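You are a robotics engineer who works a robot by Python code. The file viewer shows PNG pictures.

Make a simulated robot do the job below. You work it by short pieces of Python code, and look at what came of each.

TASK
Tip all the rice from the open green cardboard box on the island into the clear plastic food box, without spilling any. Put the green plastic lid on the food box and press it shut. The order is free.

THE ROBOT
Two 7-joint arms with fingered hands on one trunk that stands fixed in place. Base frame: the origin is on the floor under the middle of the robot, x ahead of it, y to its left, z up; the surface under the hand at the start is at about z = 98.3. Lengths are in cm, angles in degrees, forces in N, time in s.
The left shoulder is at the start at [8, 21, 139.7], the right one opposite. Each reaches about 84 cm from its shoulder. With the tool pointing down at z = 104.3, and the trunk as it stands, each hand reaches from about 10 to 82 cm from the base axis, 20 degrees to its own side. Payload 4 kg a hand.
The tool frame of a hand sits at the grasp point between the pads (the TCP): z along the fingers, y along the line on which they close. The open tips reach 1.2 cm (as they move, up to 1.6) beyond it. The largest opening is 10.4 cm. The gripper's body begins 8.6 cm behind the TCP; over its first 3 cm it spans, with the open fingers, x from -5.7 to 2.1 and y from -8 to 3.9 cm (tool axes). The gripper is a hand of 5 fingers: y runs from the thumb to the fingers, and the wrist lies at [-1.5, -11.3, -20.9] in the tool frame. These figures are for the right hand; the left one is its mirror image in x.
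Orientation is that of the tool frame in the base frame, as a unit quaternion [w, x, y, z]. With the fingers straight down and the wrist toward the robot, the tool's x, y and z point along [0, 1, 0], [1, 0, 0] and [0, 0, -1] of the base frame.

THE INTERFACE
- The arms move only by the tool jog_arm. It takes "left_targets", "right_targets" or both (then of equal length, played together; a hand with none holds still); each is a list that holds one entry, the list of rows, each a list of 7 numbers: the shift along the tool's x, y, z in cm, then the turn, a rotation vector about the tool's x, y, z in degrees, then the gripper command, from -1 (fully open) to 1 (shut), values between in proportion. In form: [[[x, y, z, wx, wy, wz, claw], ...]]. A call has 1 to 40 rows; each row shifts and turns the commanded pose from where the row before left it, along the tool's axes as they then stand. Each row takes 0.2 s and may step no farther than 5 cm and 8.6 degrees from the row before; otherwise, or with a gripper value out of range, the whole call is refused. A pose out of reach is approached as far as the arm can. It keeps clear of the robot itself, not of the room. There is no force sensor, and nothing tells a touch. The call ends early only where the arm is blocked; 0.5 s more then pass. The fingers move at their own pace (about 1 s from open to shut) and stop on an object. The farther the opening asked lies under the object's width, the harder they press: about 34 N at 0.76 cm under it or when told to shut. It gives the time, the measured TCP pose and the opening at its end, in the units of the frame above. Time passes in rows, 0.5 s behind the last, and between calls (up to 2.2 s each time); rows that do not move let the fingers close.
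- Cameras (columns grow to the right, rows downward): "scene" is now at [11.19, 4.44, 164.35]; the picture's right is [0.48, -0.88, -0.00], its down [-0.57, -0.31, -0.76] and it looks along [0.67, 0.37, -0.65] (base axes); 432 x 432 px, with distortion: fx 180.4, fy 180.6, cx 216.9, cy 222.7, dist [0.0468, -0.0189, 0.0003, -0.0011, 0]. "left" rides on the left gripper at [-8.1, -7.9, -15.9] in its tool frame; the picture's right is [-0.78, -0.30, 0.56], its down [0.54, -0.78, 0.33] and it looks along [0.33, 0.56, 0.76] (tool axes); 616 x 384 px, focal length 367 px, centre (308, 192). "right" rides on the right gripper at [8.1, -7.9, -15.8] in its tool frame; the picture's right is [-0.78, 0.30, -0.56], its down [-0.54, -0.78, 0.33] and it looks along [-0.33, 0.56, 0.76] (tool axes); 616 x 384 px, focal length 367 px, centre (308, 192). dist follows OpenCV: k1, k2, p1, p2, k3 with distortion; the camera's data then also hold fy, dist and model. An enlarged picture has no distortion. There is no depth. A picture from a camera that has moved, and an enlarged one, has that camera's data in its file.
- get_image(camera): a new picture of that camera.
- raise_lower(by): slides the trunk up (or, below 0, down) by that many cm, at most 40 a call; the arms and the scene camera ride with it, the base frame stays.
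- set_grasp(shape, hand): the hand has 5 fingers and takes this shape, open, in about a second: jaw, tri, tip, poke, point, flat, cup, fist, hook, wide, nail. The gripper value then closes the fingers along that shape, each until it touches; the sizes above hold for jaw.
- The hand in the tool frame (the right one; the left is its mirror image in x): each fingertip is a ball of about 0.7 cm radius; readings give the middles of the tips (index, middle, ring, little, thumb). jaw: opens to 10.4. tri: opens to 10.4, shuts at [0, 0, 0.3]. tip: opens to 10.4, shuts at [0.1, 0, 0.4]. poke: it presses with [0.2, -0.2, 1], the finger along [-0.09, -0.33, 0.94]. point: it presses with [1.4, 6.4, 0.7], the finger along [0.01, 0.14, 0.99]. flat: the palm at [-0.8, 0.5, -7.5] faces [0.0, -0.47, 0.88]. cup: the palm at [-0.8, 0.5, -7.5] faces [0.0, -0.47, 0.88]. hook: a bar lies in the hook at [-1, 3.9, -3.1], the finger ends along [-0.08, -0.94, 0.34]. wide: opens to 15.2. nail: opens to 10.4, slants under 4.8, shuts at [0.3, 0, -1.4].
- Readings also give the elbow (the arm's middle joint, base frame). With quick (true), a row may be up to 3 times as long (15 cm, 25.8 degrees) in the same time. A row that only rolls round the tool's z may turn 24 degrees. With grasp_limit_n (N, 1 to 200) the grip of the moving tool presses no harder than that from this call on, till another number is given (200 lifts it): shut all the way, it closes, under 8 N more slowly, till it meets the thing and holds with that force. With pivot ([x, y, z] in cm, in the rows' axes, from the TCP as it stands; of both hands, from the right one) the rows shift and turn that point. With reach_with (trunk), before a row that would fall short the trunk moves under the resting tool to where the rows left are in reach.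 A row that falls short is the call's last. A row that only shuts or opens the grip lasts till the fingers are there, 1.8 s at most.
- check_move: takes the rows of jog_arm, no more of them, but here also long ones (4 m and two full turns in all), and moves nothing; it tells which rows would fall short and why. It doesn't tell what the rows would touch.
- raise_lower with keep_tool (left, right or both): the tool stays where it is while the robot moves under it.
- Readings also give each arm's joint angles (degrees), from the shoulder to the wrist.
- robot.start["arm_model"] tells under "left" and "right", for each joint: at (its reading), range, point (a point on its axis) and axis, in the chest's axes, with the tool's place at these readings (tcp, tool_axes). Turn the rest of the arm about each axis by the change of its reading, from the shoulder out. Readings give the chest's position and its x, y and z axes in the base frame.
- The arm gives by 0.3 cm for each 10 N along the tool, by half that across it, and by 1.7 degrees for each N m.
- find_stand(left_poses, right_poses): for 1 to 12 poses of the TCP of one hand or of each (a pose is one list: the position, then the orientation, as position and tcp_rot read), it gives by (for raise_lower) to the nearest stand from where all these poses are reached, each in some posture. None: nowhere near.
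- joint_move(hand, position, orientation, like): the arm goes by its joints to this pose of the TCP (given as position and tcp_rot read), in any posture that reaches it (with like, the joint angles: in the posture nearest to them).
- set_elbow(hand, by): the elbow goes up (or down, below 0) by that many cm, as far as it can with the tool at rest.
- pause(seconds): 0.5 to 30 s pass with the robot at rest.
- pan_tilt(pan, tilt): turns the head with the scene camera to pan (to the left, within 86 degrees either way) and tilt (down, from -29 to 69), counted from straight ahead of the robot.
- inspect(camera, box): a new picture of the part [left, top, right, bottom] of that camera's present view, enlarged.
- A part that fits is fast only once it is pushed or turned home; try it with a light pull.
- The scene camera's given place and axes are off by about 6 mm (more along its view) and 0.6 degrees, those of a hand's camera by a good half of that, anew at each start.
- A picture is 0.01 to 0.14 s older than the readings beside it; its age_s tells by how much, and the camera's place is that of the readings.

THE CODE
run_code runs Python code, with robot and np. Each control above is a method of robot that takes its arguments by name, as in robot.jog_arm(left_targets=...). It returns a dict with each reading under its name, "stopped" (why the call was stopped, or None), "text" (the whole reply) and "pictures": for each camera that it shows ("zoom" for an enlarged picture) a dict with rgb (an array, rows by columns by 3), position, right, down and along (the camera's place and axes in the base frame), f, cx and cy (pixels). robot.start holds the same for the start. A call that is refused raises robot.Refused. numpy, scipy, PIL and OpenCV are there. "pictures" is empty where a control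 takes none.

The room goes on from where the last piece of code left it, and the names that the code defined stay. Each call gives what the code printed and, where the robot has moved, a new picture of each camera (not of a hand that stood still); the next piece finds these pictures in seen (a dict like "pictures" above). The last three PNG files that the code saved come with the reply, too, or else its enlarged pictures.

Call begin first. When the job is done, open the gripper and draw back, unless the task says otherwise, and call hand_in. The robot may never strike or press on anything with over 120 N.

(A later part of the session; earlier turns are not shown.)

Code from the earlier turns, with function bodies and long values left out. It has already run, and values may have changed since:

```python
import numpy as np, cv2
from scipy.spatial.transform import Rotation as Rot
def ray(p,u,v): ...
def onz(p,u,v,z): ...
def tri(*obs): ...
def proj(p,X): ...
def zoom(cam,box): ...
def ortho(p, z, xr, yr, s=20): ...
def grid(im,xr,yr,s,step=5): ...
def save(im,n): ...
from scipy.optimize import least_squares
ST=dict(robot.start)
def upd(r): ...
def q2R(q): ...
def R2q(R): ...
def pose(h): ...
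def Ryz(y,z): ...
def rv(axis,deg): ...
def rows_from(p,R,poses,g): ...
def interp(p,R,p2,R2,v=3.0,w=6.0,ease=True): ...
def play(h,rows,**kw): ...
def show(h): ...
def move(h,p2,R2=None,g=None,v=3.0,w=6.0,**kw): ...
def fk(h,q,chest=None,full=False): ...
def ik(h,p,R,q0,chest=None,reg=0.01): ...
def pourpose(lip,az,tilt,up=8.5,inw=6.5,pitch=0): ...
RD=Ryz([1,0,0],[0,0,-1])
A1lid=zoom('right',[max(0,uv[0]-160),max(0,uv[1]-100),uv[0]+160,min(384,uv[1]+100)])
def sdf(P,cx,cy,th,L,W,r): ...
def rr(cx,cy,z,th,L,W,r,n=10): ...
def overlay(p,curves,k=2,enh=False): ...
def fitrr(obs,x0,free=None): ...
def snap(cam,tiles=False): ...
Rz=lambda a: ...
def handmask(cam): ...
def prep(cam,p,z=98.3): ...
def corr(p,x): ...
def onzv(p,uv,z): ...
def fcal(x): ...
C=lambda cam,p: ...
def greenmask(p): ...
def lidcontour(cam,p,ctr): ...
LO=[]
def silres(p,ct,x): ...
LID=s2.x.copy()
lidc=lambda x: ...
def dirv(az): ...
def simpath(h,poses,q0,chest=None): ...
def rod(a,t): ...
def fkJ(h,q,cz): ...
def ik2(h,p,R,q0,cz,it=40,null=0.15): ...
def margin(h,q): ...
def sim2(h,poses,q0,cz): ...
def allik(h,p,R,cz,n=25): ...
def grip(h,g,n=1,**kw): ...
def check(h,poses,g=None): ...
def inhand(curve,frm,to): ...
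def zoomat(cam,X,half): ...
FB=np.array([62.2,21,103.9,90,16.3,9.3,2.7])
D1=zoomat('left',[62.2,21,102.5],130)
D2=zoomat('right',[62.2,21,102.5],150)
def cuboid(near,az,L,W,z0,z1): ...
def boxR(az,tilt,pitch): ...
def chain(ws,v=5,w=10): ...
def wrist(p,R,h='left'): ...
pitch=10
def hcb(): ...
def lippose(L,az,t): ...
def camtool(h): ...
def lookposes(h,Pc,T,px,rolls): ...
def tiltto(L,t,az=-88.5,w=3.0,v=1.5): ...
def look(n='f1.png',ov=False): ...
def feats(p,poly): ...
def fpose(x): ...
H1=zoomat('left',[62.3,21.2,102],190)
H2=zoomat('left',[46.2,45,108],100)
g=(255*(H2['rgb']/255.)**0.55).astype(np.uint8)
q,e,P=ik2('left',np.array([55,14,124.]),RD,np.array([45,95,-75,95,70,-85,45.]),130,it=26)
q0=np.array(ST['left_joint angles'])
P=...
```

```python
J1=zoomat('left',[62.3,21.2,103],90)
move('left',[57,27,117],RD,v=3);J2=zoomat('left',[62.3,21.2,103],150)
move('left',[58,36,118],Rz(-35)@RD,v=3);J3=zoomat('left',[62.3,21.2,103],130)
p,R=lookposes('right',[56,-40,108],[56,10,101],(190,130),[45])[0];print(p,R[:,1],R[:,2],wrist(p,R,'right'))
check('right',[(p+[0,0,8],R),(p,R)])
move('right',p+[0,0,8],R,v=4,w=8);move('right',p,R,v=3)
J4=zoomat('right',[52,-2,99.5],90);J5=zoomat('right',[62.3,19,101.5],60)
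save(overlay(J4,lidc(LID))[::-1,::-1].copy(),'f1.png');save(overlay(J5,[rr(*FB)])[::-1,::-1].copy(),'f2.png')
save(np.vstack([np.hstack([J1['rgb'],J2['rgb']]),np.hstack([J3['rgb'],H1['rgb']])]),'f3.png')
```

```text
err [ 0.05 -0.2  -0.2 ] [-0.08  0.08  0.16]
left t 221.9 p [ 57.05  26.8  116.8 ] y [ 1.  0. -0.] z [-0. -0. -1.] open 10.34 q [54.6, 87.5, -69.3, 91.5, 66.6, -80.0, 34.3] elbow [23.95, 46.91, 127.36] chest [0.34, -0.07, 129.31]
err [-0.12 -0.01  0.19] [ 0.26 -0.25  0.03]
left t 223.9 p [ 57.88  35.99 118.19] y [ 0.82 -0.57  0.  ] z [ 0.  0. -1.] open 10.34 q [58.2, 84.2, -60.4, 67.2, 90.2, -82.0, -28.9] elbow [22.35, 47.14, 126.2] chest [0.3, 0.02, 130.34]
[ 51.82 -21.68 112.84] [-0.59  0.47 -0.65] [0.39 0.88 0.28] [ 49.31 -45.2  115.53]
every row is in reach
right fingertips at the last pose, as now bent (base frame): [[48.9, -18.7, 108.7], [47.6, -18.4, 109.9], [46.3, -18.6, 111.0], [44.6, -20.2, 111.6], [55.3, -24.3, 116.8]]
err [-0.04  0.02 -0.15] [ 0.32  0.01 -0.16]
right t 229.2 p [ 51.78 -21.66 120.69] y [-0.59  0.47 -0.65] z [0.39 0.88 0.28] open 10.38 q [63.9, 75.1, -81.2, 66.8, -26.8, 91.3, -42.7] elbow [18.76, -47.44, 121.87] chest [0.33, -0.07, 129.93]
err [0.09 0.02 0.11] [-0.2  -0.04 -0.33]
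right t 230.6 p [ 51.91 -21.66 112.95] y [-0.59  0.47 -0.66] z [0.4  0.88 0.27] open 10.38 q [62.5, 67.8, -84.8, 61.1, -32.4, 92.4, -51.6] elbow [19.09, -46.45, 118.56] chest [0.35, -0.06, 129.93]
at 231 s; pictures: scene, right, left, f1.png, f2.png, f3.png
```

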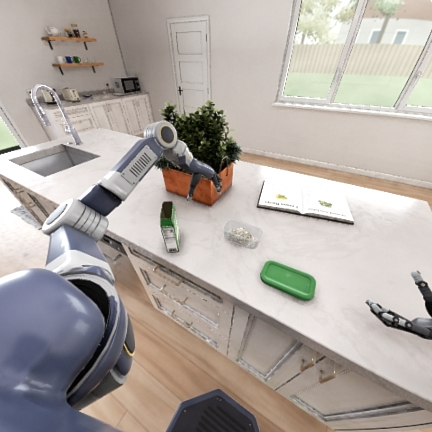

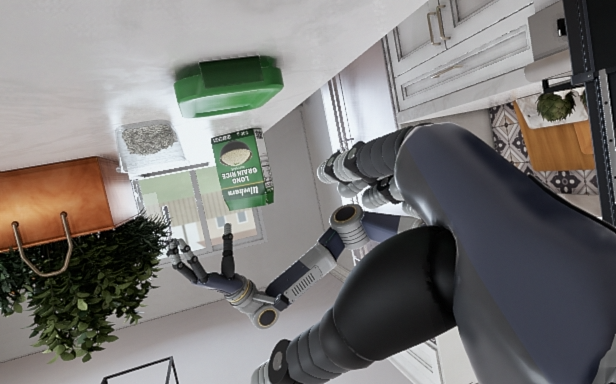

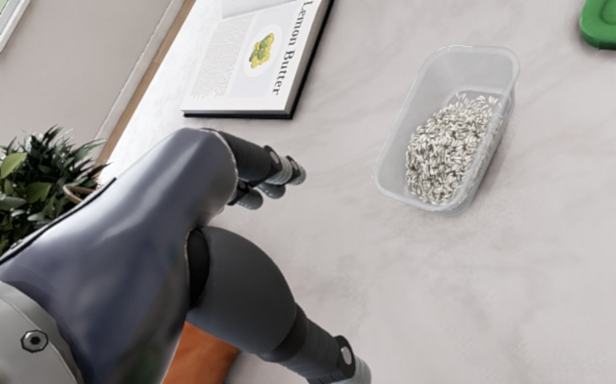

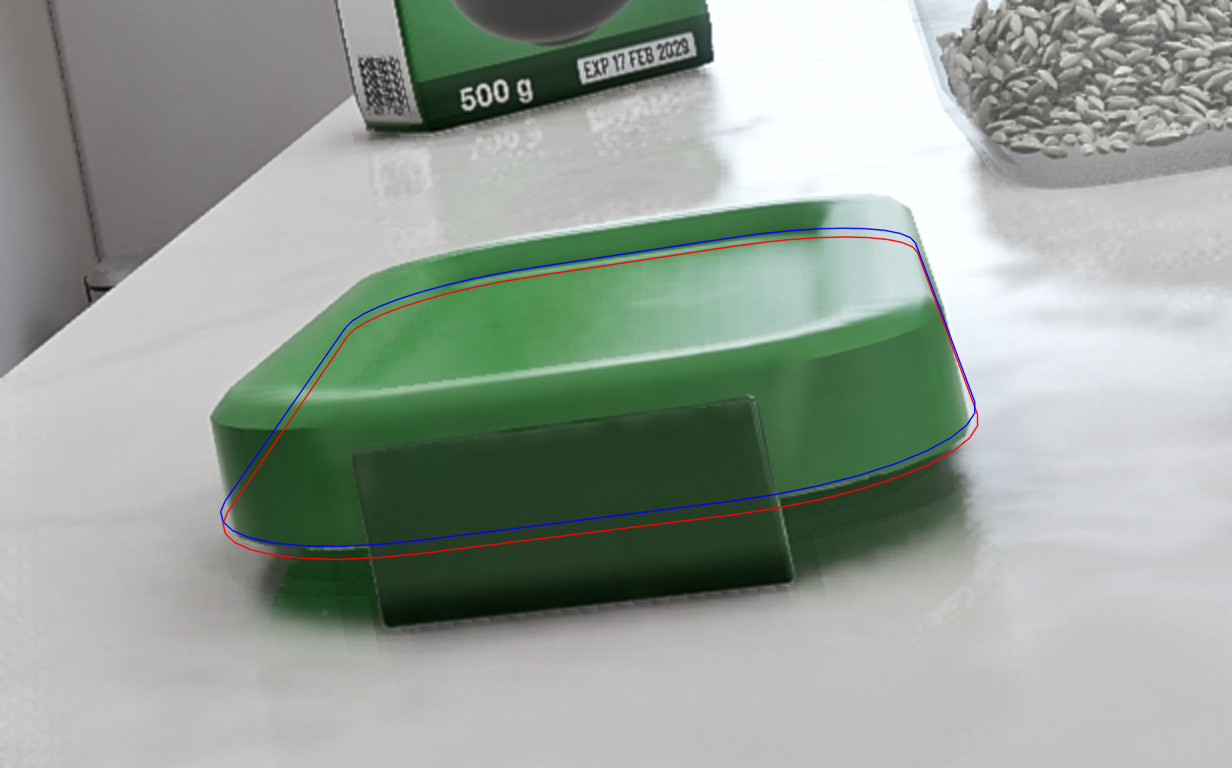

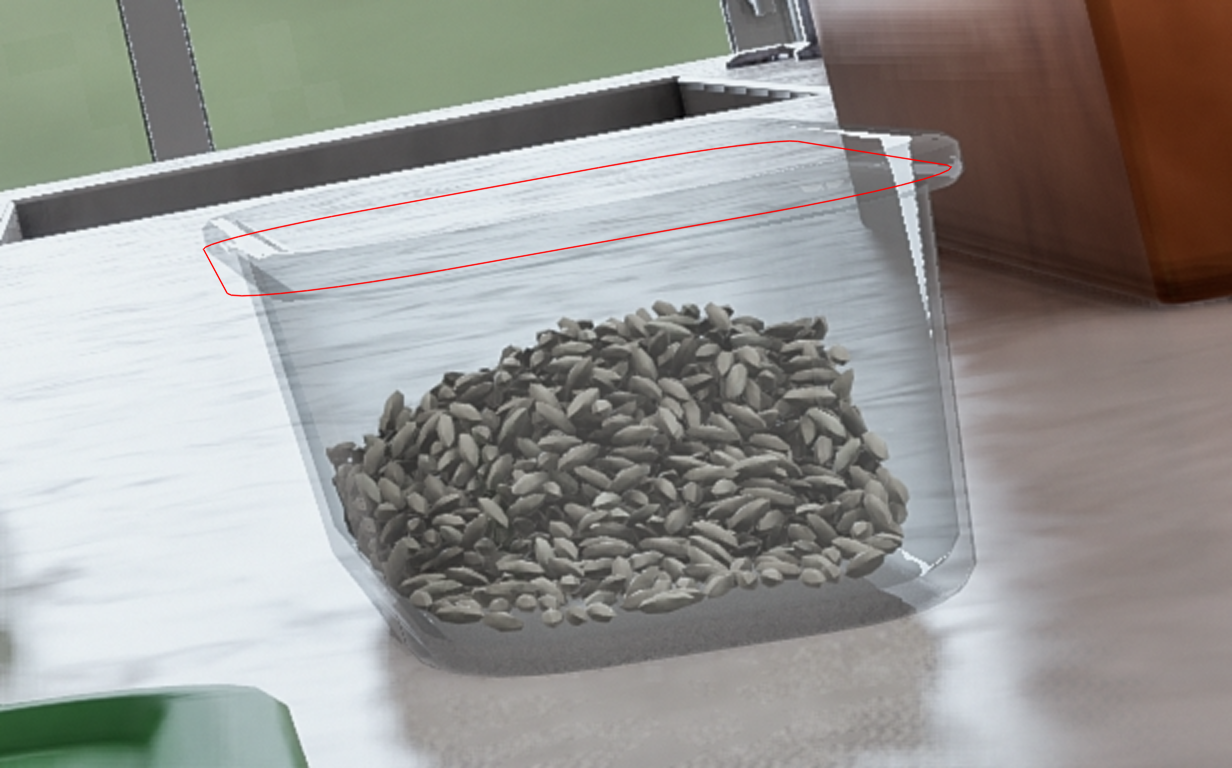

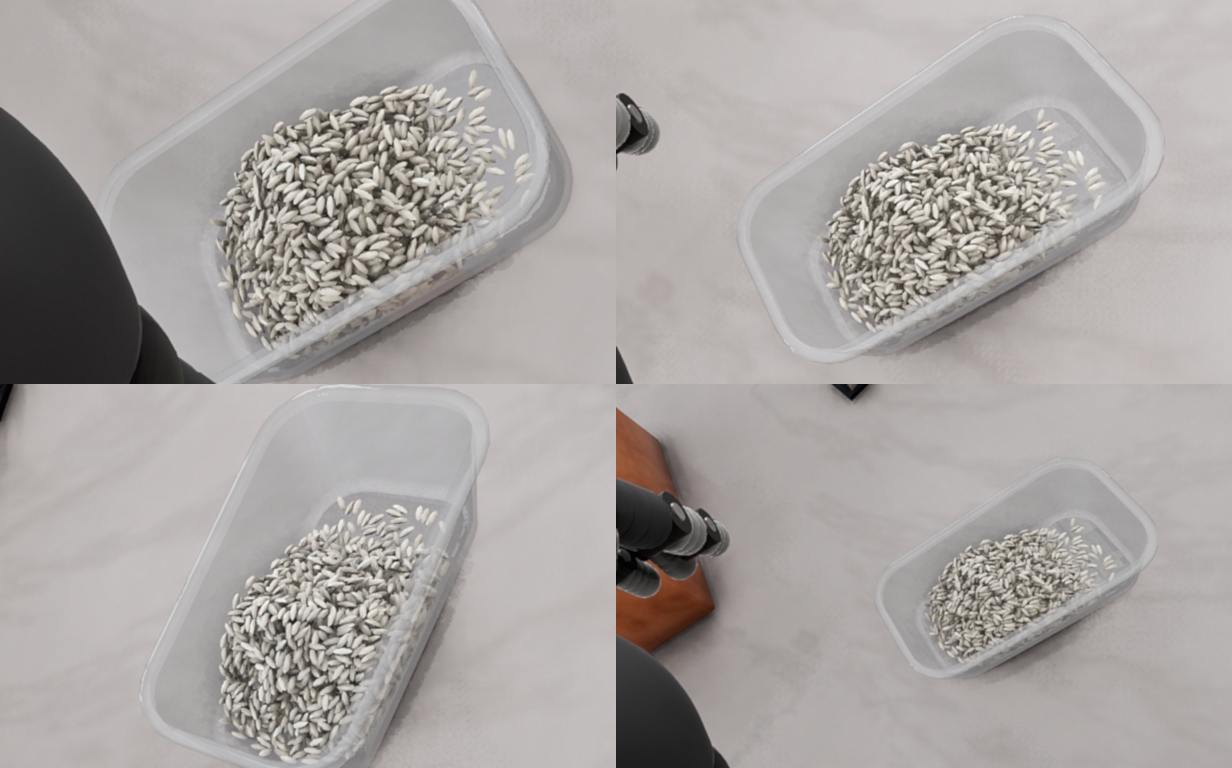

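```python
h2=lambda L:(np.array(L,float)+0.5)/2-0.5
RO=[(D1,h2([(780,29),(730,42),(680,73),(560,155),(400,264),(290,340),(245,385),(226,430),(221,475),(235,520),(270,590),(305,660),(335,692),(370,710),(410,714),(450,706),(1042,280),(1035,235),(1005,195),(940,125),(880,57),(840,37),(1030,325)])),
(D2,h2([(530,51),(450,56),(380,62),(345,75),(325,105),(320,130),(330,165),(590,67),(640,93),(680,135),(800,310),(915,480),(934,530),(930,565),(905,598),(820,632),(760,654),(715,656),(670,640),(625,600),(500,410)])),
(H1,h2([(900,148),(860,160),(780,210),(650,295),(550,360),(525,395),(518,430),(530,470),(590,560),(620,581),(660,589),(700,580),(950,156),(990,188),(1060,260),(1080,300),(1083,330),(1065,365)]))]
def rimres(p,ct,x):
    cx,cy,z,th,L,W,r=x;e=0.25
    return np.min([sdf(onzv(p,ct,z+e*np.sin(a)),cx,cy,th,L,W,r)+e-e*np.cos(a) for a in np.linspace(-1.3,1.3,9)],0)
s4=least_squares(lambda x:np.concatenate([rimres(p,ct,x) for p,ct in RO]),FB,loss='soft_l1',f_scale=0.05);print(s4.x,np.median(abs(s4.fun)))
FB=s4.x.copy()
for p,ct in RO:
    s_=least_squares(lambda y:rimres(p,ct,[y[0],y[1],104.05,y[2],y[3],y[4],FB[6]]),FB[[0,1,3,4,5]],loss='soft_l1',f_scale=0.05);print(s_.x)
def lidres(p,ct,x):
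    cx,cy,th,L,W,r,z0,z1=x
    prof=[(z0,0),((z0+z1)/2,0.0),(z1-0.45,0.02),(z1-0.15,0.3),(z1,0.6)]
    return np.min([sdf(onzv(p,ct,z),cx,cy,th,L,W,r)+ins for z,ins in prof],0)
LO2=LO+[(C('right',A1lid),lidcontour('right',C('right',A1lid),[52,0,100]))]
s5=least_squares(lambda x:np.concatenate([lidres(p,ct,x) for p,ct in LO2]),[52,0,90.8,17.2,9.8,3,99.3,101.2],loss='soft_l1',f_scale=0.05);print(s5.x,np.median(abs(s5.fun)))
LD=s5.x.copy()
lidc2=lambda x:[rr(x[0],x[1],x[6],*x[2:6]),rr(x[0],x[1],x[7]-0.45,*x[2:6]),rr(x[0],x[1],x[7],x[2],x[3]-1.2,x[4]-1.2,x[5]-0.6)]
save(overlay(J4,lidc2(LD))[::-1,::-1].copy(),'f1.png');save(overlay(J2,[rr(*FB)],2,True),'f2.png');save(overlay(J3,[rr(*FB)],2,True),'f3.png')
```

```text
[ 62.11  21.07 104.15  91.94  16.32   9.16   2.8 ] 0.05003881025766835
[62.15 21.13 91.97 16.37  9.19]
[62.21 21.07 91.95 16.45  9.17]
[62.1  20.99 92.08 16.25  9.19]
[ 51.99  -0.03  91.1   16.98   9.7    3.04  99.04 100.98] 0.052634479822675655
at 231 s; pictures: f1.png, f2.png, f3.png
```

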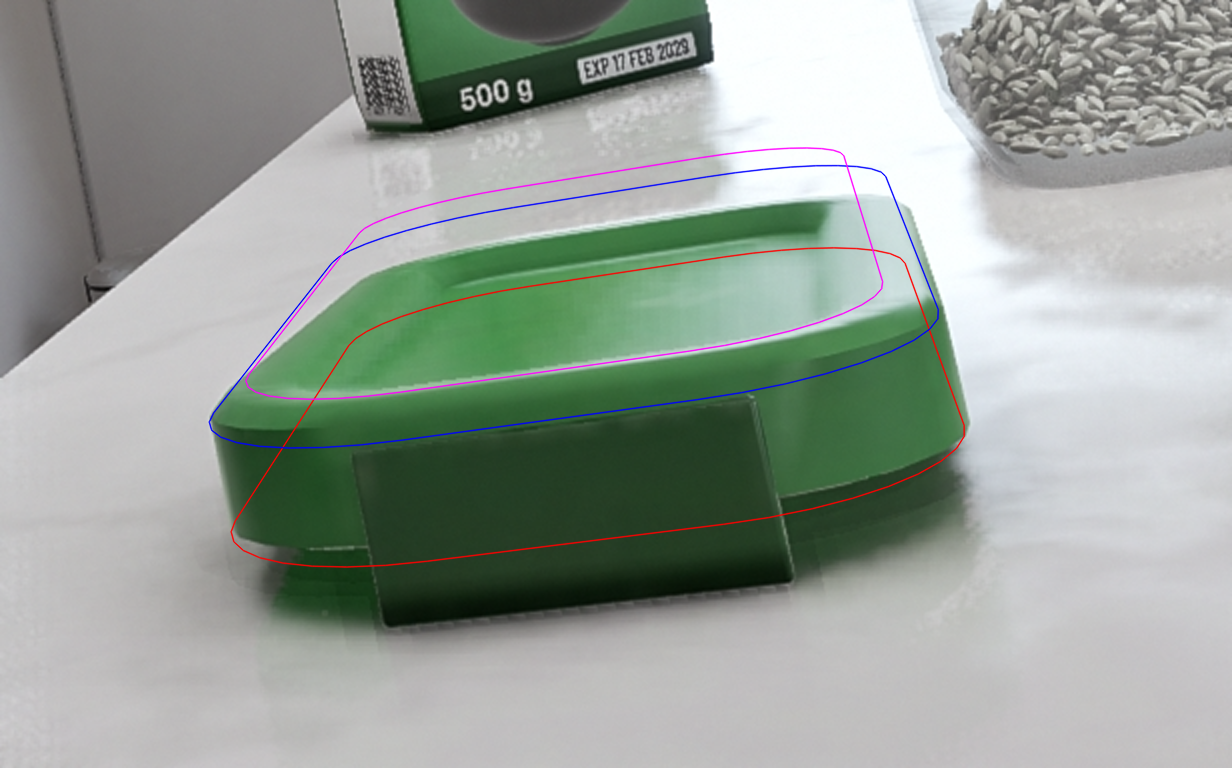

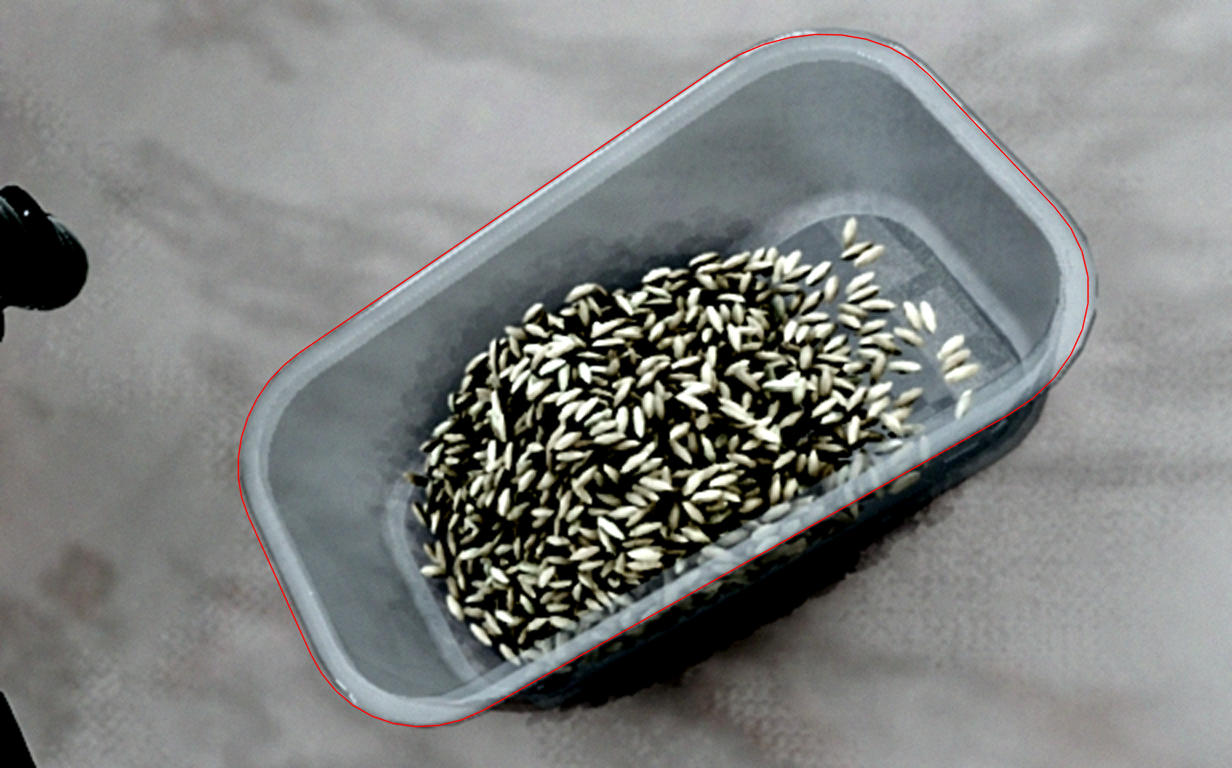

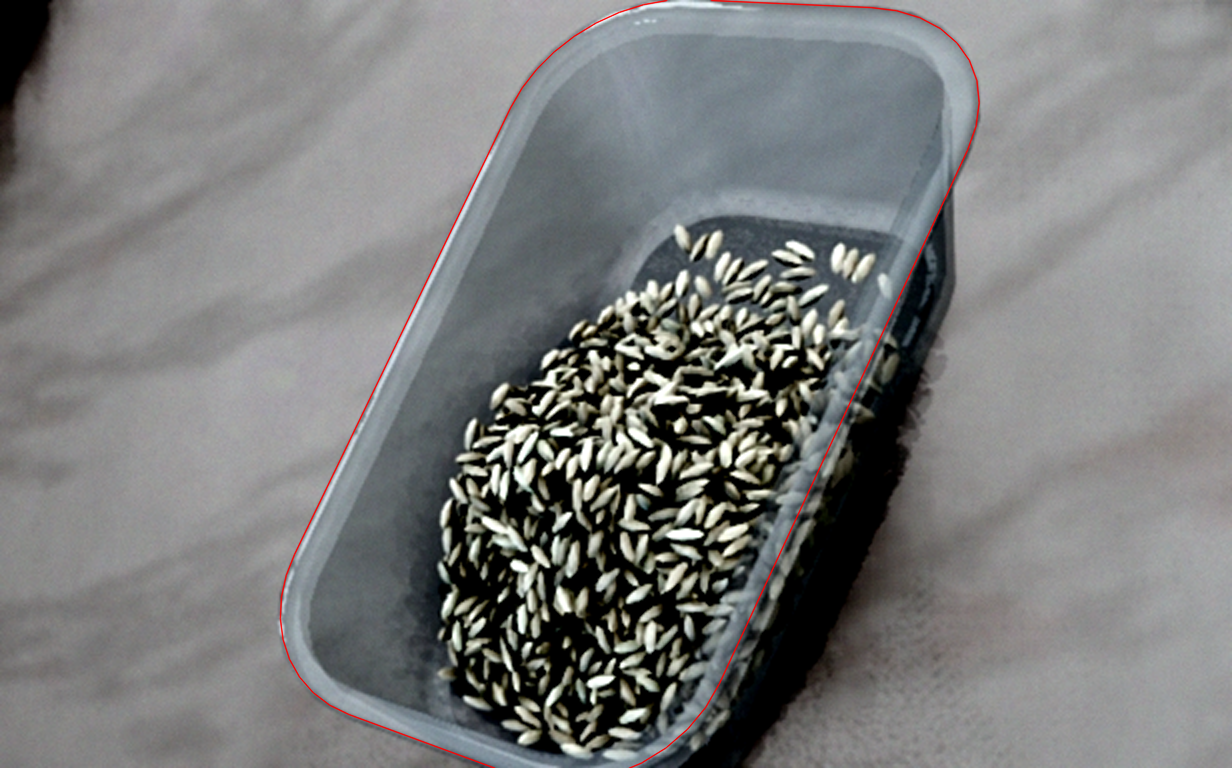

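```python
from scipy.spatial import ConvexHull
def lidrings(sh):
    L,W,r,Hs,Ht=sh   # origin: centre of skirt's lower edge; long axis = local x
    return [rr(0,0,0,0,L,W,r,12),rr(0,0,Hs,0,L,W,r,12),rr(0,0,Hs+0.7*Ht,0,L-0.55,W-0.55,r-0.27,12),rr(0,0,Hs+Ht,0,L-1.3,W-1.3,r-0.65,12)]
def lidR(x): return Rot.from_rotvec(np.radians([x[3],x[4],0])).as_matrix()@Rz(x[5])
def lidw(x,sh): return [c@lidR(x).T+x[:3] for c in lidrings(sh)]
def hullres(p,ct,P):
    uv=proj(p,P);eq=ConvexHull(uv).equations
    dep=(P.mean(0)-p['position'])@p['along']
    return (ct@eq[:,:2].T+eq[:,2]).max(1)*dep/p['f']
def cleanct(p,ct,thr=105):
    g=p['rgb'].astype(float).min(2).astype(np.float32);mx=cv2.dilate(g,np.ones((7,7),np.uint8))
    return ct[mx[ct[:,1].round().astype(int),ct[:,0].round().astype(int)]>thr]
fl=lambda L:np.array([615,383])-h2(L)
J4pts=fl([(211,418),(218,480),(228,528),(250,543),(300,549),(350,547),(785,497),(850,482),(920,459),(960,439),(969,425),(950,340),(930,270),(912,215),(890,198),(860,194),(750,208),(600,230),(450,255),(385,269),(360,282),(290,345),(230,395)])
LO3=[(p,cleanct(p,ct)) for p,ct in LO2]+[(J4,np.repeat(J4pts,5,0))]
def ff(y): 
    P=np.vstack(lidw(y[:6],y[6:]));return np.concatenate([hullres(p,ct,P) for p,ct in LO3])
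s6=least_squares(ff,[52,0,98.9,-3,0,91,17,9.7,3,1.5,0.45],loss='soft_l1',f_scale=0.05);print(s6.x,np.median(abs(s6.fun)))
LP=s6.x[:6].copy();SH=s6.x[6:].copy()
save(overlay(J4,lidw(LP,SH))[::-1,::-1].copy(),'f1.png')
move('left',[52,22,118],Rz(-50)@RD,v=4,w=8)
K1=zoomat('left',[52,0,100],120);save(overlay(K1,lidw(LP,SH)),'f2.png')
```

```text
[52.03 -0.02 98.86 -2.69 -0.04 90.23 16.99  9.76  3.02  1.44  0.05] 0.04898048214568642
err [0.03 0.01 0.17] [-0.22 -0.08 -0.01]
left t 232.3 p [ 52.03  22.01 118.17] y [ 0.64 -0.77  0.  ] z [ 0. -0. -1.] open 10.34 q [55.2, 81.5, -61.6, 88.8, 92.5, -82.6, -18.7] elbow [23.39, 46.31, 124.69] chest [0.4, -0.02, 130.04]
at 232 s; pictures: scene, left, f1.png, f2.png
```

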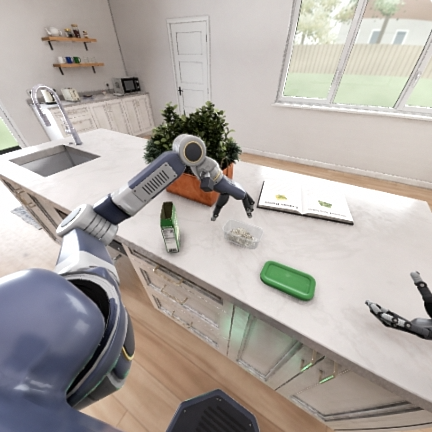

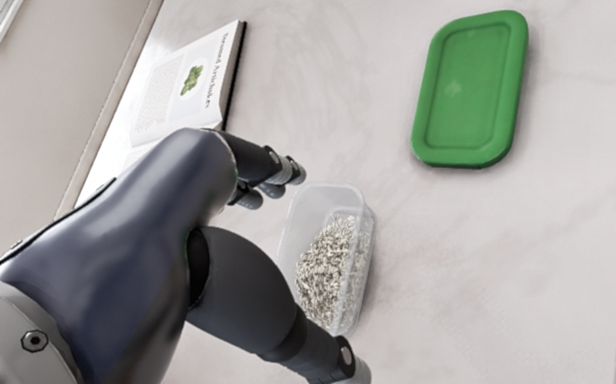

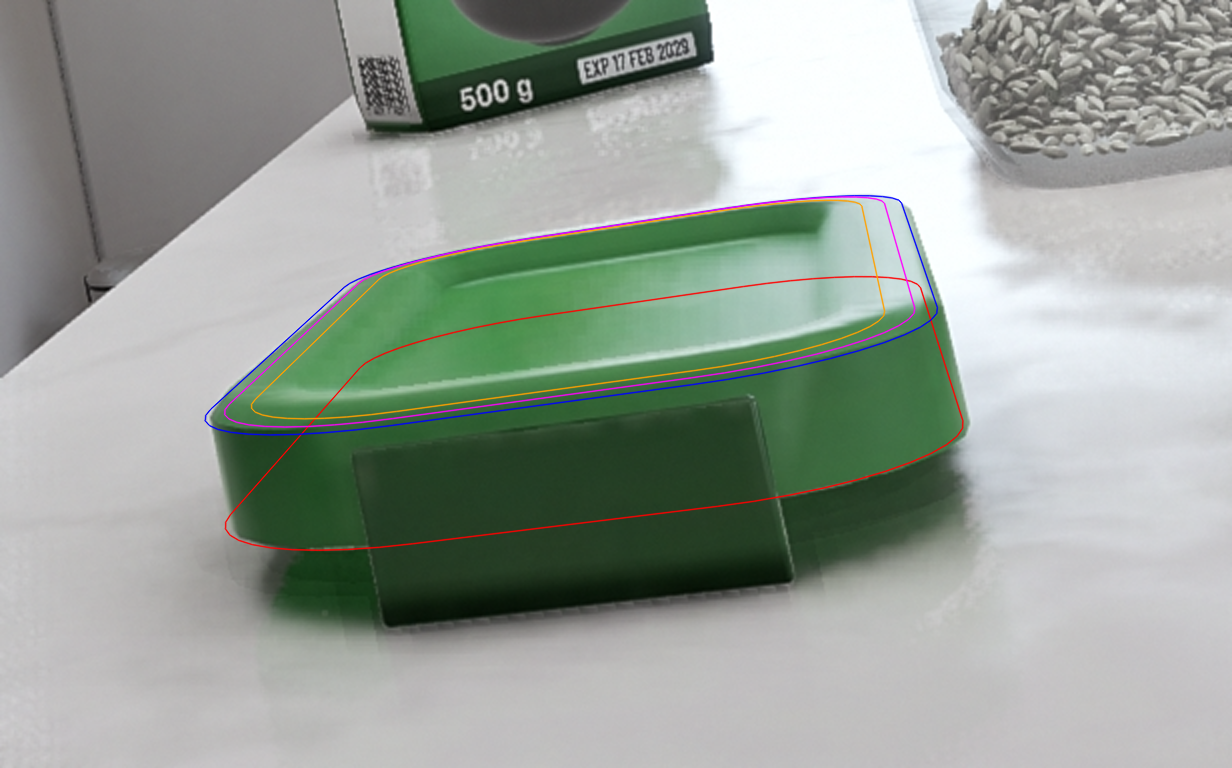

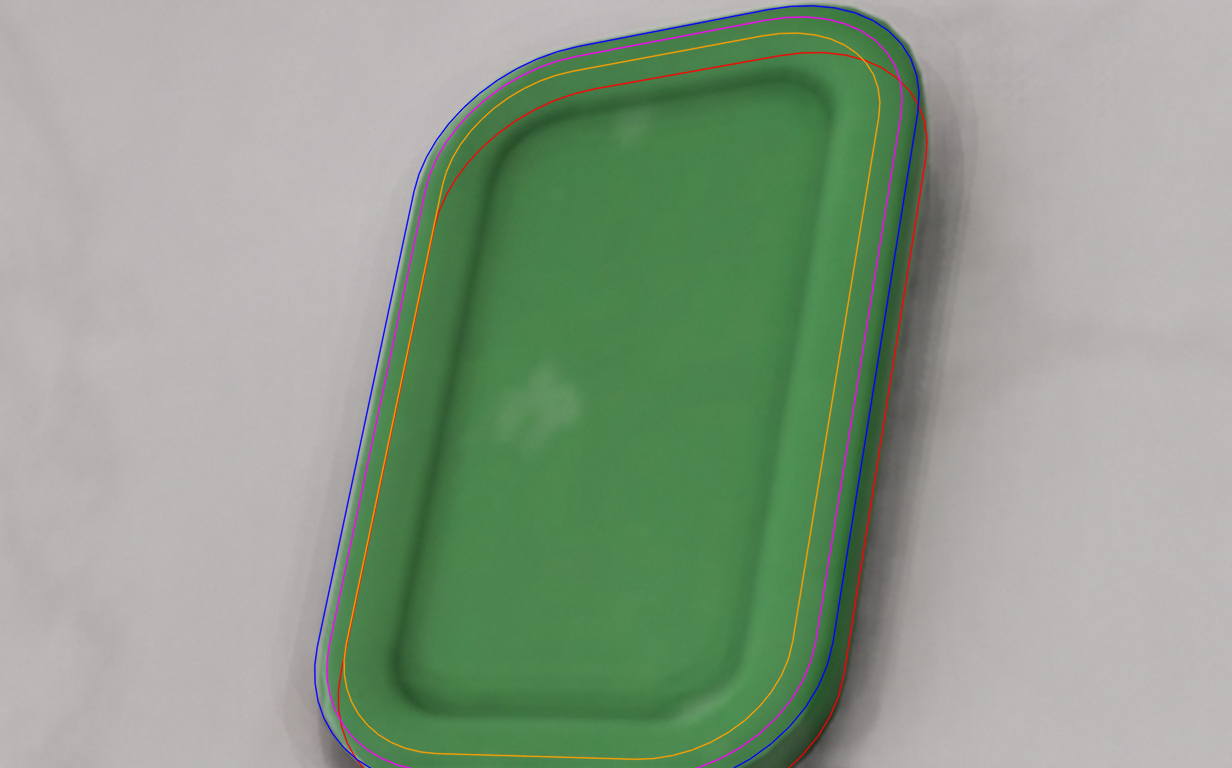

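```python
K2=zoomat('left',[52,7,99.5],65)
K0=C('left',robot.get_image(camera='left')['pictures']['left'])
LO3+=[(K0,cleanct(K0,lidcontour('left',K0,[52,0,100]))),(K1,cleanct(K1,lidcontour('left',K1,[52,0,100])))]
def ff(y): 
    P=np.vstack(lidw(y[:6],np.r_[y[6:],0.4]));return np.concatenate([hullres(p,ct,P) for p,ct in LO3])
s6=least_squares(ff,[52,0,98.9,-3,0,91,17,9.7,3,1.5],loss='soft_l1',f_scale=0.05);print(s6.x,np.median(abs(s6.fun)))
LP=s6.x[:6].copy();SH=np.r_[s6.x[6:],0.4]
save(overlay(J4,lidw(LP,SH))[::-1,::-1].copy(),'f1.png');save(overlay(K2,lidw(LP,SH)[:1]),'f2.png')
```

```text
[52.04 -0.06 98.86 -2.86  0.05 90.18 17.03  9.78  3.02  1.34] 0.0572834380970856
at 232 s; pictures: f1.png, f2.png
```

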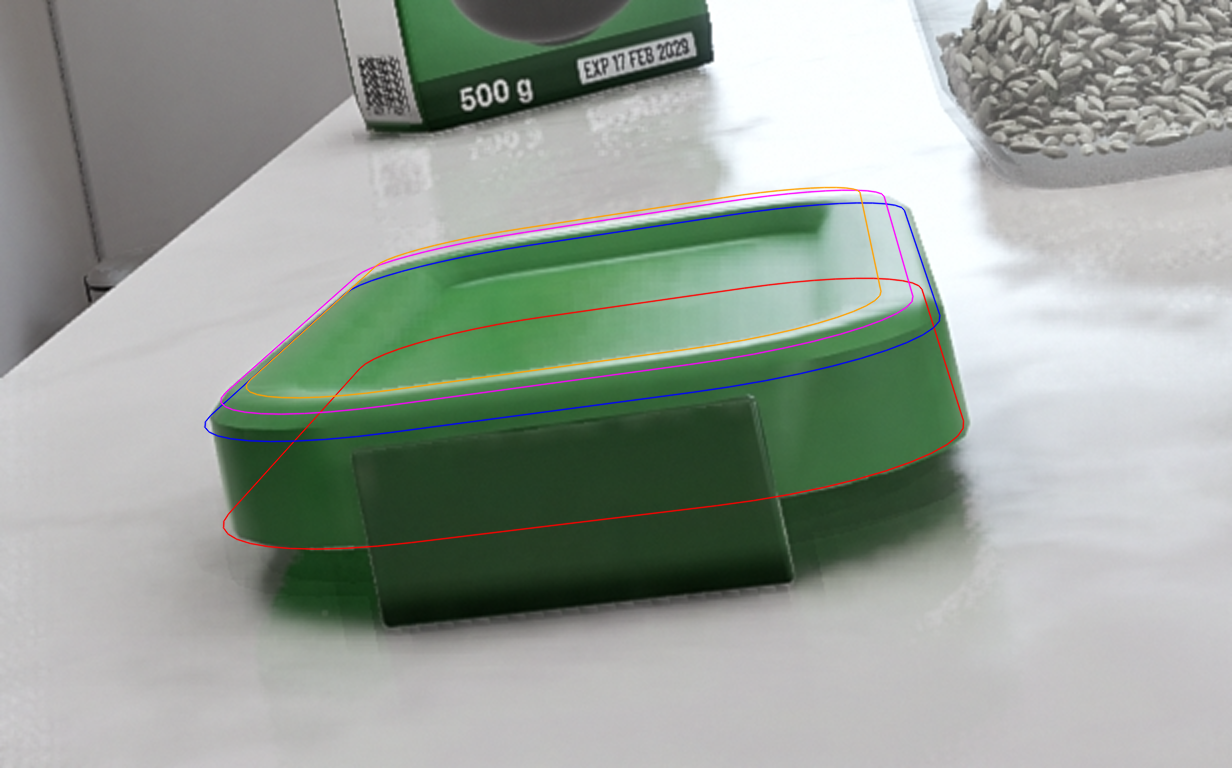

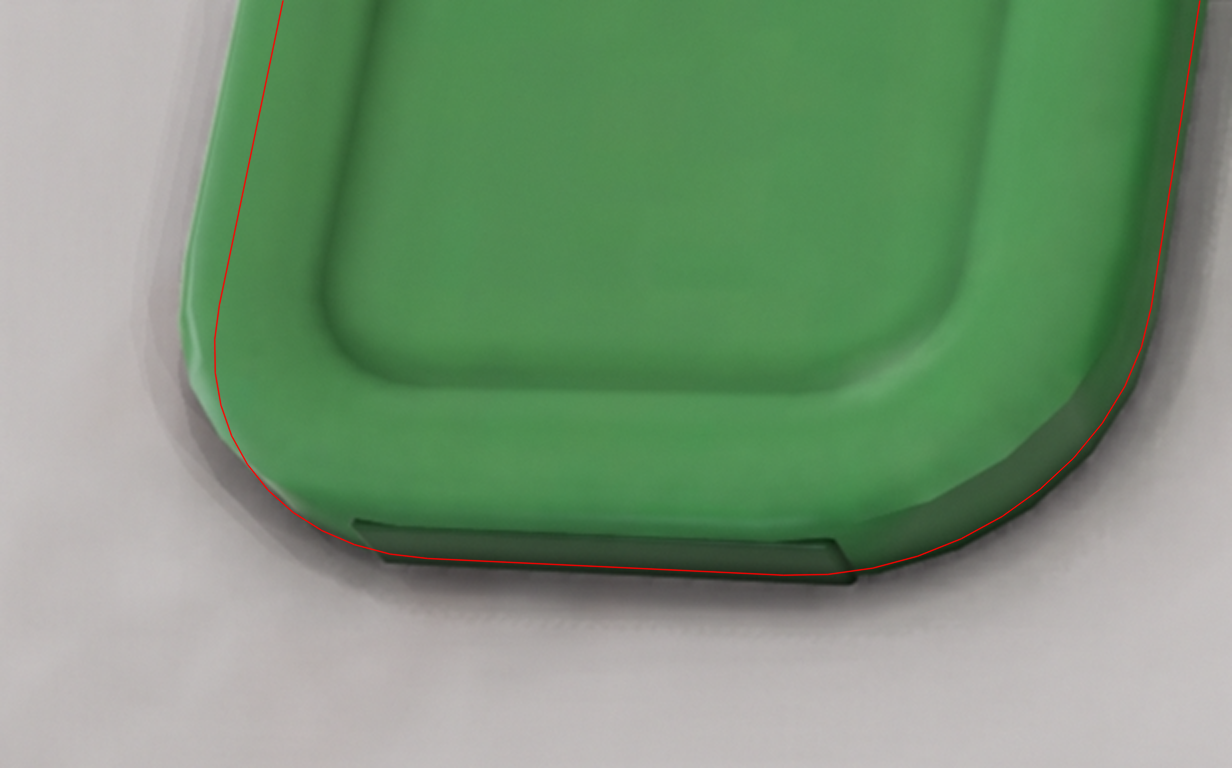

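```python
upd(robot.set_grasp(shape='wide',hand='left'));grip('left',-0.68,grasp_limit_n=200)
RL=rv([1,0,0],-2.9)@Rz(0.2)@RD
pL=np.array([52.03,-0.35,99.95])
move('left',pL+[0,2,12],RL,v=3,w=7)
move('left',pL+[0,0,3],RL,v=2.5)
move('left',pL+[0,0,0.3],RL,v=0.8)
def side(X,half,curves=None):
    a=zoomat('right',X,half)
    return a,(overlay(a,curves) if curves else cv2.resize(a['rgb'],None,fx=2,fy=2,interpolation=cv2.INTER_CUBIC))[::-1,::-1].copy()
a,im=side([52,0,100.5],90);save(im,'f1.png')
L1=C('left',robot.get_image(camera='left')['pictures']['left']);save(overlay(L1,lidw(LP,SH)[:2]),'f2.png')
p,R=pose('left');print(np.array(ST['left_fingertips'])@R.T+p)
```

```text
left g -0.68 open 12.7 [[-0.6, 6.92, -0.4], [1.05, 7.05, -0.25], [2.8, 7.12, -0.71], [4.29, 6.78, -2.7], [-0.07, -6.77, -0.31]]
err [ 0.01 -0.09 -0.14] [0.15 0.   0.29]
left t 237.7 p [ 52.04   1.56 111.81] y [ 1.    0.01 -0.  ] z [ 0.   -0.05 -1.  ] open 12.7 q [20.5, 85.0, -79.8, 97.5, 51.0, -88.5, 74.7] elbow [35.37, 33.31, 126.78] chest [0.33, -0.09, 130.07]
err [-0.13  0.16 -0.1 ] [ 0.06  0.39 -0.37]
left t 239.3 p [ 51.9   -0.19 102.85] y [ 1.   -0.   -0.01] z [-0.01 -0.05 -1.  ] open 12.7 q [18.2, 75.1, -89.9, 94.4, 39.7, -80.3, 79.4] elbow [34.9, 32.0, 122.72] chest [0.46, -0.08, 130.36]
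err [ 0.09 -0.03  0.26] [-0.02  0.16  0.12]
left t 240.8 p [ 52.12  -0.38 100.51] y [ 1.    0.01 -0.  ] z [-0.   -0.05 -1.  ] open 12.7 q [18.0, 73.0, -92.6, 92.8, 37.0, -77.7, 81.3] elbow [34.72, 31.95, 121.6] chest [0.29, -0.18, 130.23]
[[ 59.15  -0.95 100.95]
 [ 59.23   0.71 100.75]
 [ 59.23   2.49 101.06]
 [ 58.88   4.08 102.97]
 [ 44.96  -0.44 101.07]]
at 241 s; pictures: scene, left, f1.png, f2.png
```

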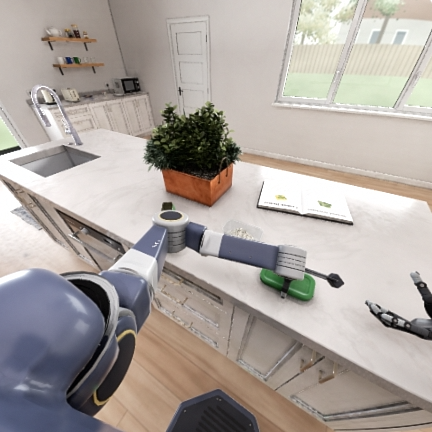

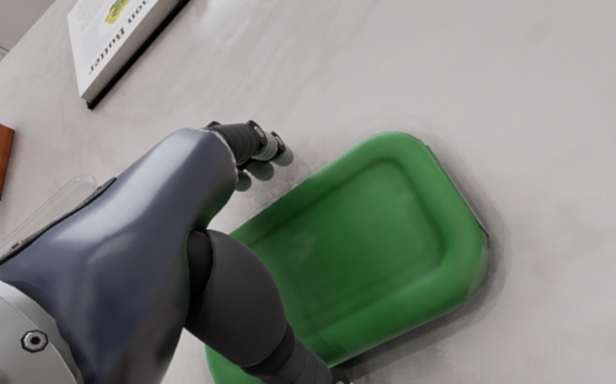

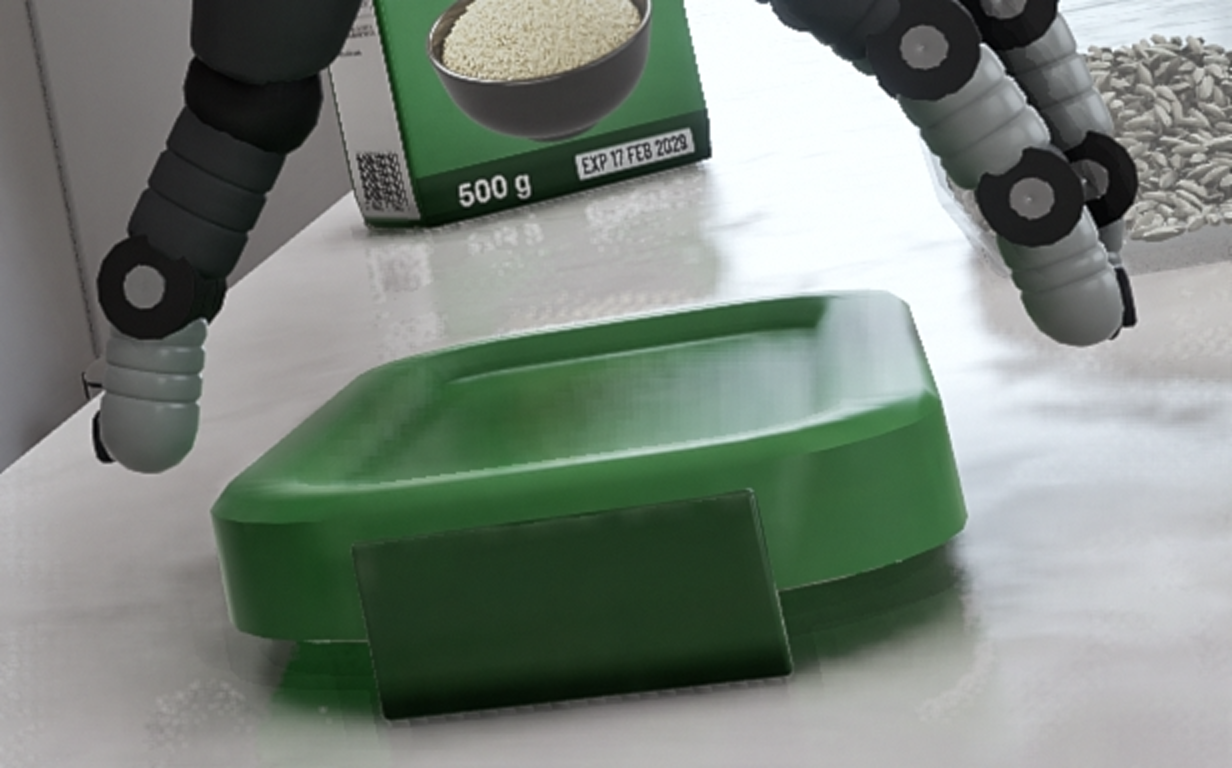

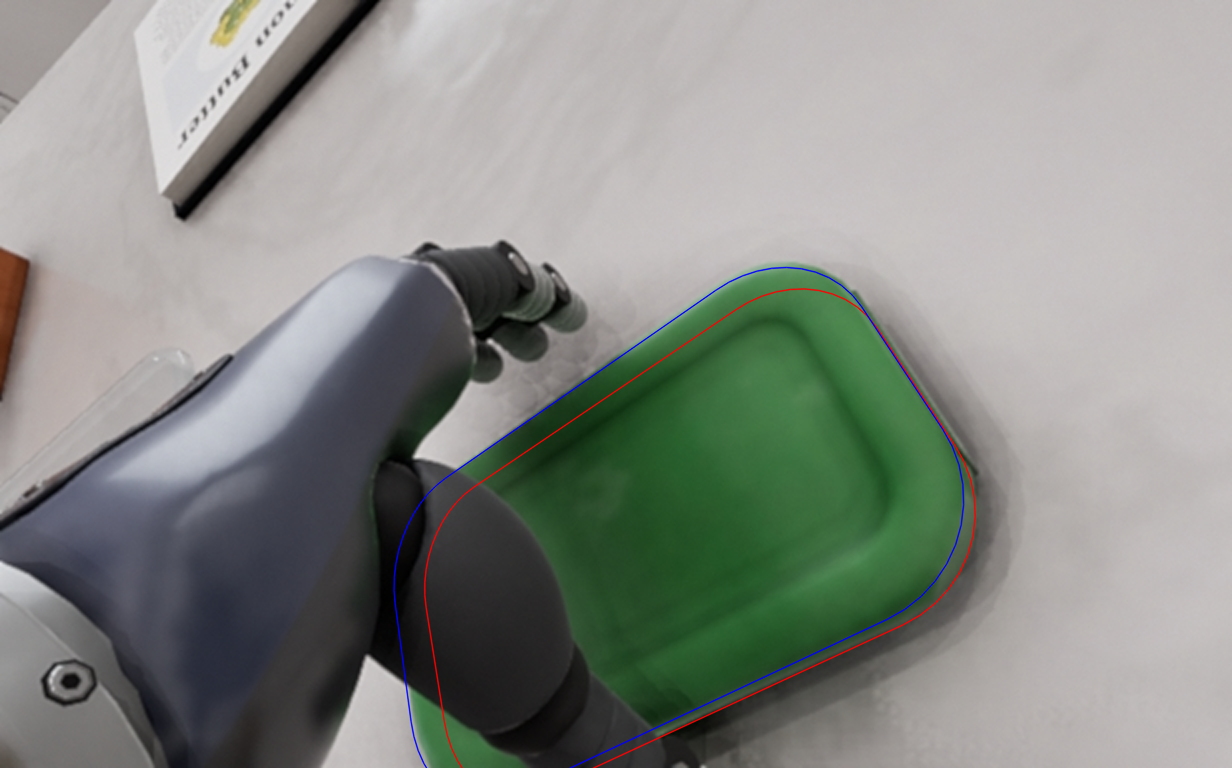

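```python
grip('left',-0.47)
move('left',pL+[0,0,-0.05],RL,v=0.4)
def tips(h='left'):
    p,R=pose(h);return np.array(ST[h+'_fingertips'])@R.T+p
print(tips())
a,im=side([52,0,100.5],90);save(im,'f1.png')
```

```text
left g -0.47 open 11.36 [[-0.6, 6.16, 0.05], [1.1, 6.35, 0.16], [2.66, 6.45, -0.23], [4.34, 6.02, -2.11], [-0.01, -6.27, -0.13]]
err [ 0.   -0.13 -0.25] [ 0.23 -0.24  0.13]
left t 242.8 p [52.03 -0.48 99.65] y [1.   0.01 0.  ] z [ 0.   -0.05 -1.  ] open 11.29 q [17.9, 72.3, -93.3, 92.6, 35.7, -77.4, 81.8] elbow [34.63, 31.51, 121.13] chest [0.29, -0.19, 130.23]
[[ 58.26  -1.05  99.72]
 [ 58.34   0.64  99.45]
 [ 58.46   2.22  99.78]
 [ 58.02   3.99 101.58]
 [ 45.76  -0.52  99.75]]
at 243 s; pictures: scene, left, f1.png
```

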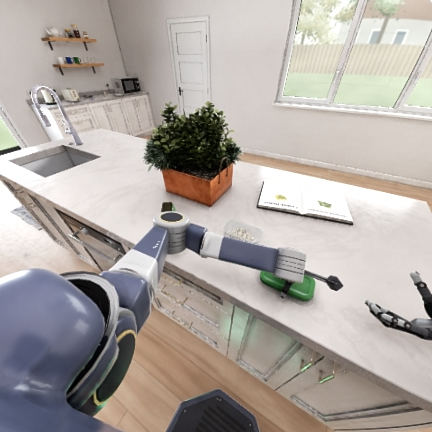

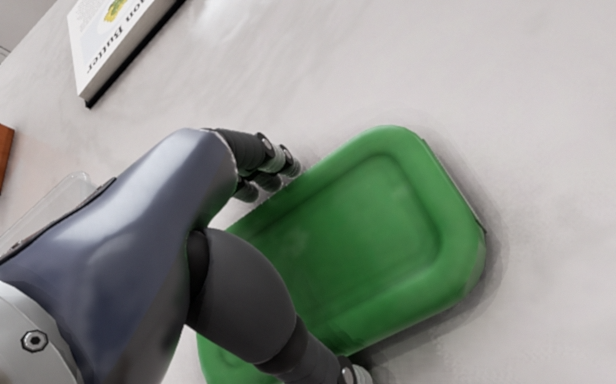

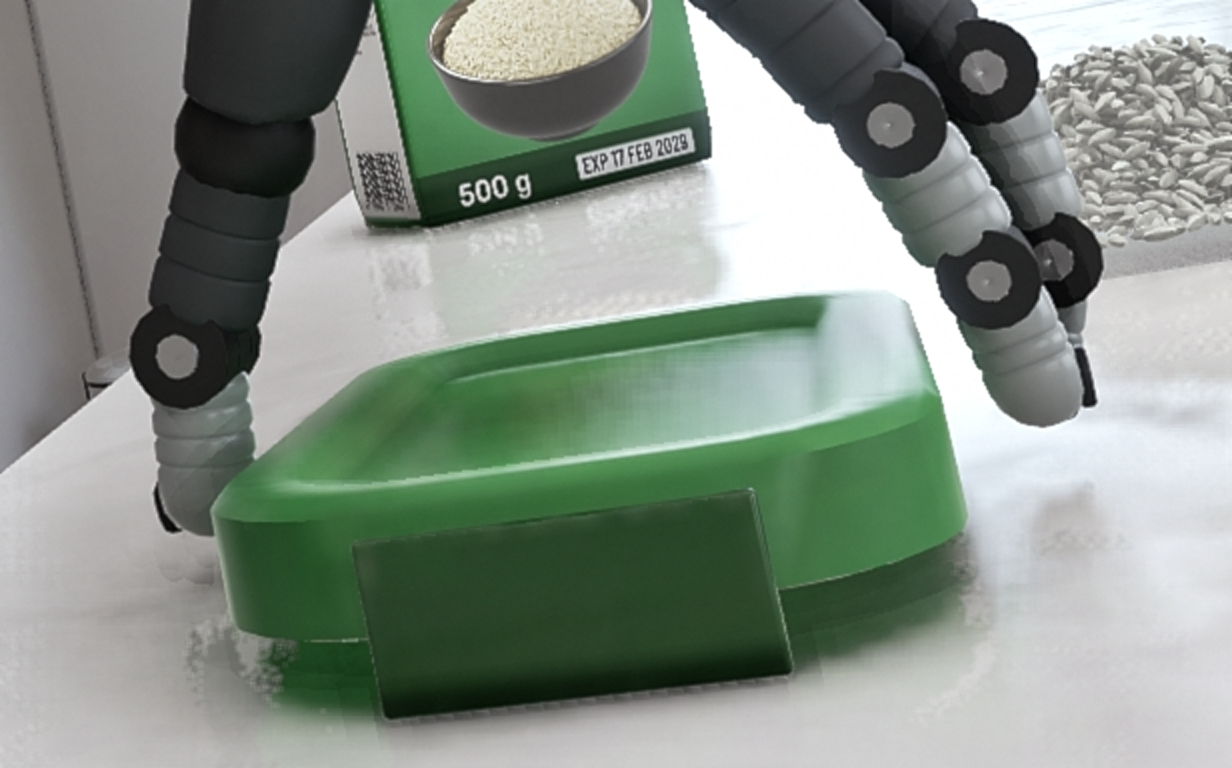

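```python
grip('left',-0.38,grasp_limit_n=14);grip('left',1.0);upd(robot.pause(seconds=1.5));print(ST['left_opening'],ST['left_fingertips']);print(tips())
a,im=side([52,0,100.5],90);save(im,'f1.png')
p,R=pose('left');move('left',p+[0,0,2.5],R,v=0.7)
print(ST['left_fingertips'])
a,im=side([52,0,102.5],90);save(im,'f2.png')
```

```text
left g -0.38 open 9.64 [[-0.54, 5.89, 0.37], [1.07, 5.89, 0.41], [2.68, 5.91, 0.02], [4.26, 5.67, -1.89], [-0.03, -6.04, 0.1]]
left g 1.0 open 9.91 [[-0.54, 5.89, 0.37], [1.11, 5.49, 0.37], [2.73, 5.56, -0.01], [4.38, 5.17, -1.55], [-0.02, -5.91, 0.15]]
9.37 [[-0.62, 5.75, 0.27], [1.06, 5.42, 0.44], [2.84, 5.54, -0.04], [4.31, 5.0, -1.62], [0.0, -5.46, 0.27]]
[[ 57.78  -1.1   99.48]
 [ 57.45   0.57  99.23]
 [ 57.56   2.37  99.62]
 [ 57.01   3.92 101.12]
 [ 46.57  -0.51  99.39]]
err [-0.06  0.    0.15] [0. 0. 0.]
left t 247.9 p [ 51.97  -0.48 102.34] y [1.   0.   0.01] z [ 0.01 -0.05 -1.  ] open 9.43 q [17.8, 74.4, -90.4, 94.1, 38.2, -80.3, 80.5] elbow [34.99, 31.66, 122.14] chest [0.29, -0.19, 130.23]
[[-0.59, 5.6, 0.39], [1.06, 5.42, 0.44], [2.76, 5.39, 0.11], [4.31, 5.0, -1.62], [0.08, -5.44, 0.27]]
at 248 s; pictures: scene, left, f1.png, f2.png
```

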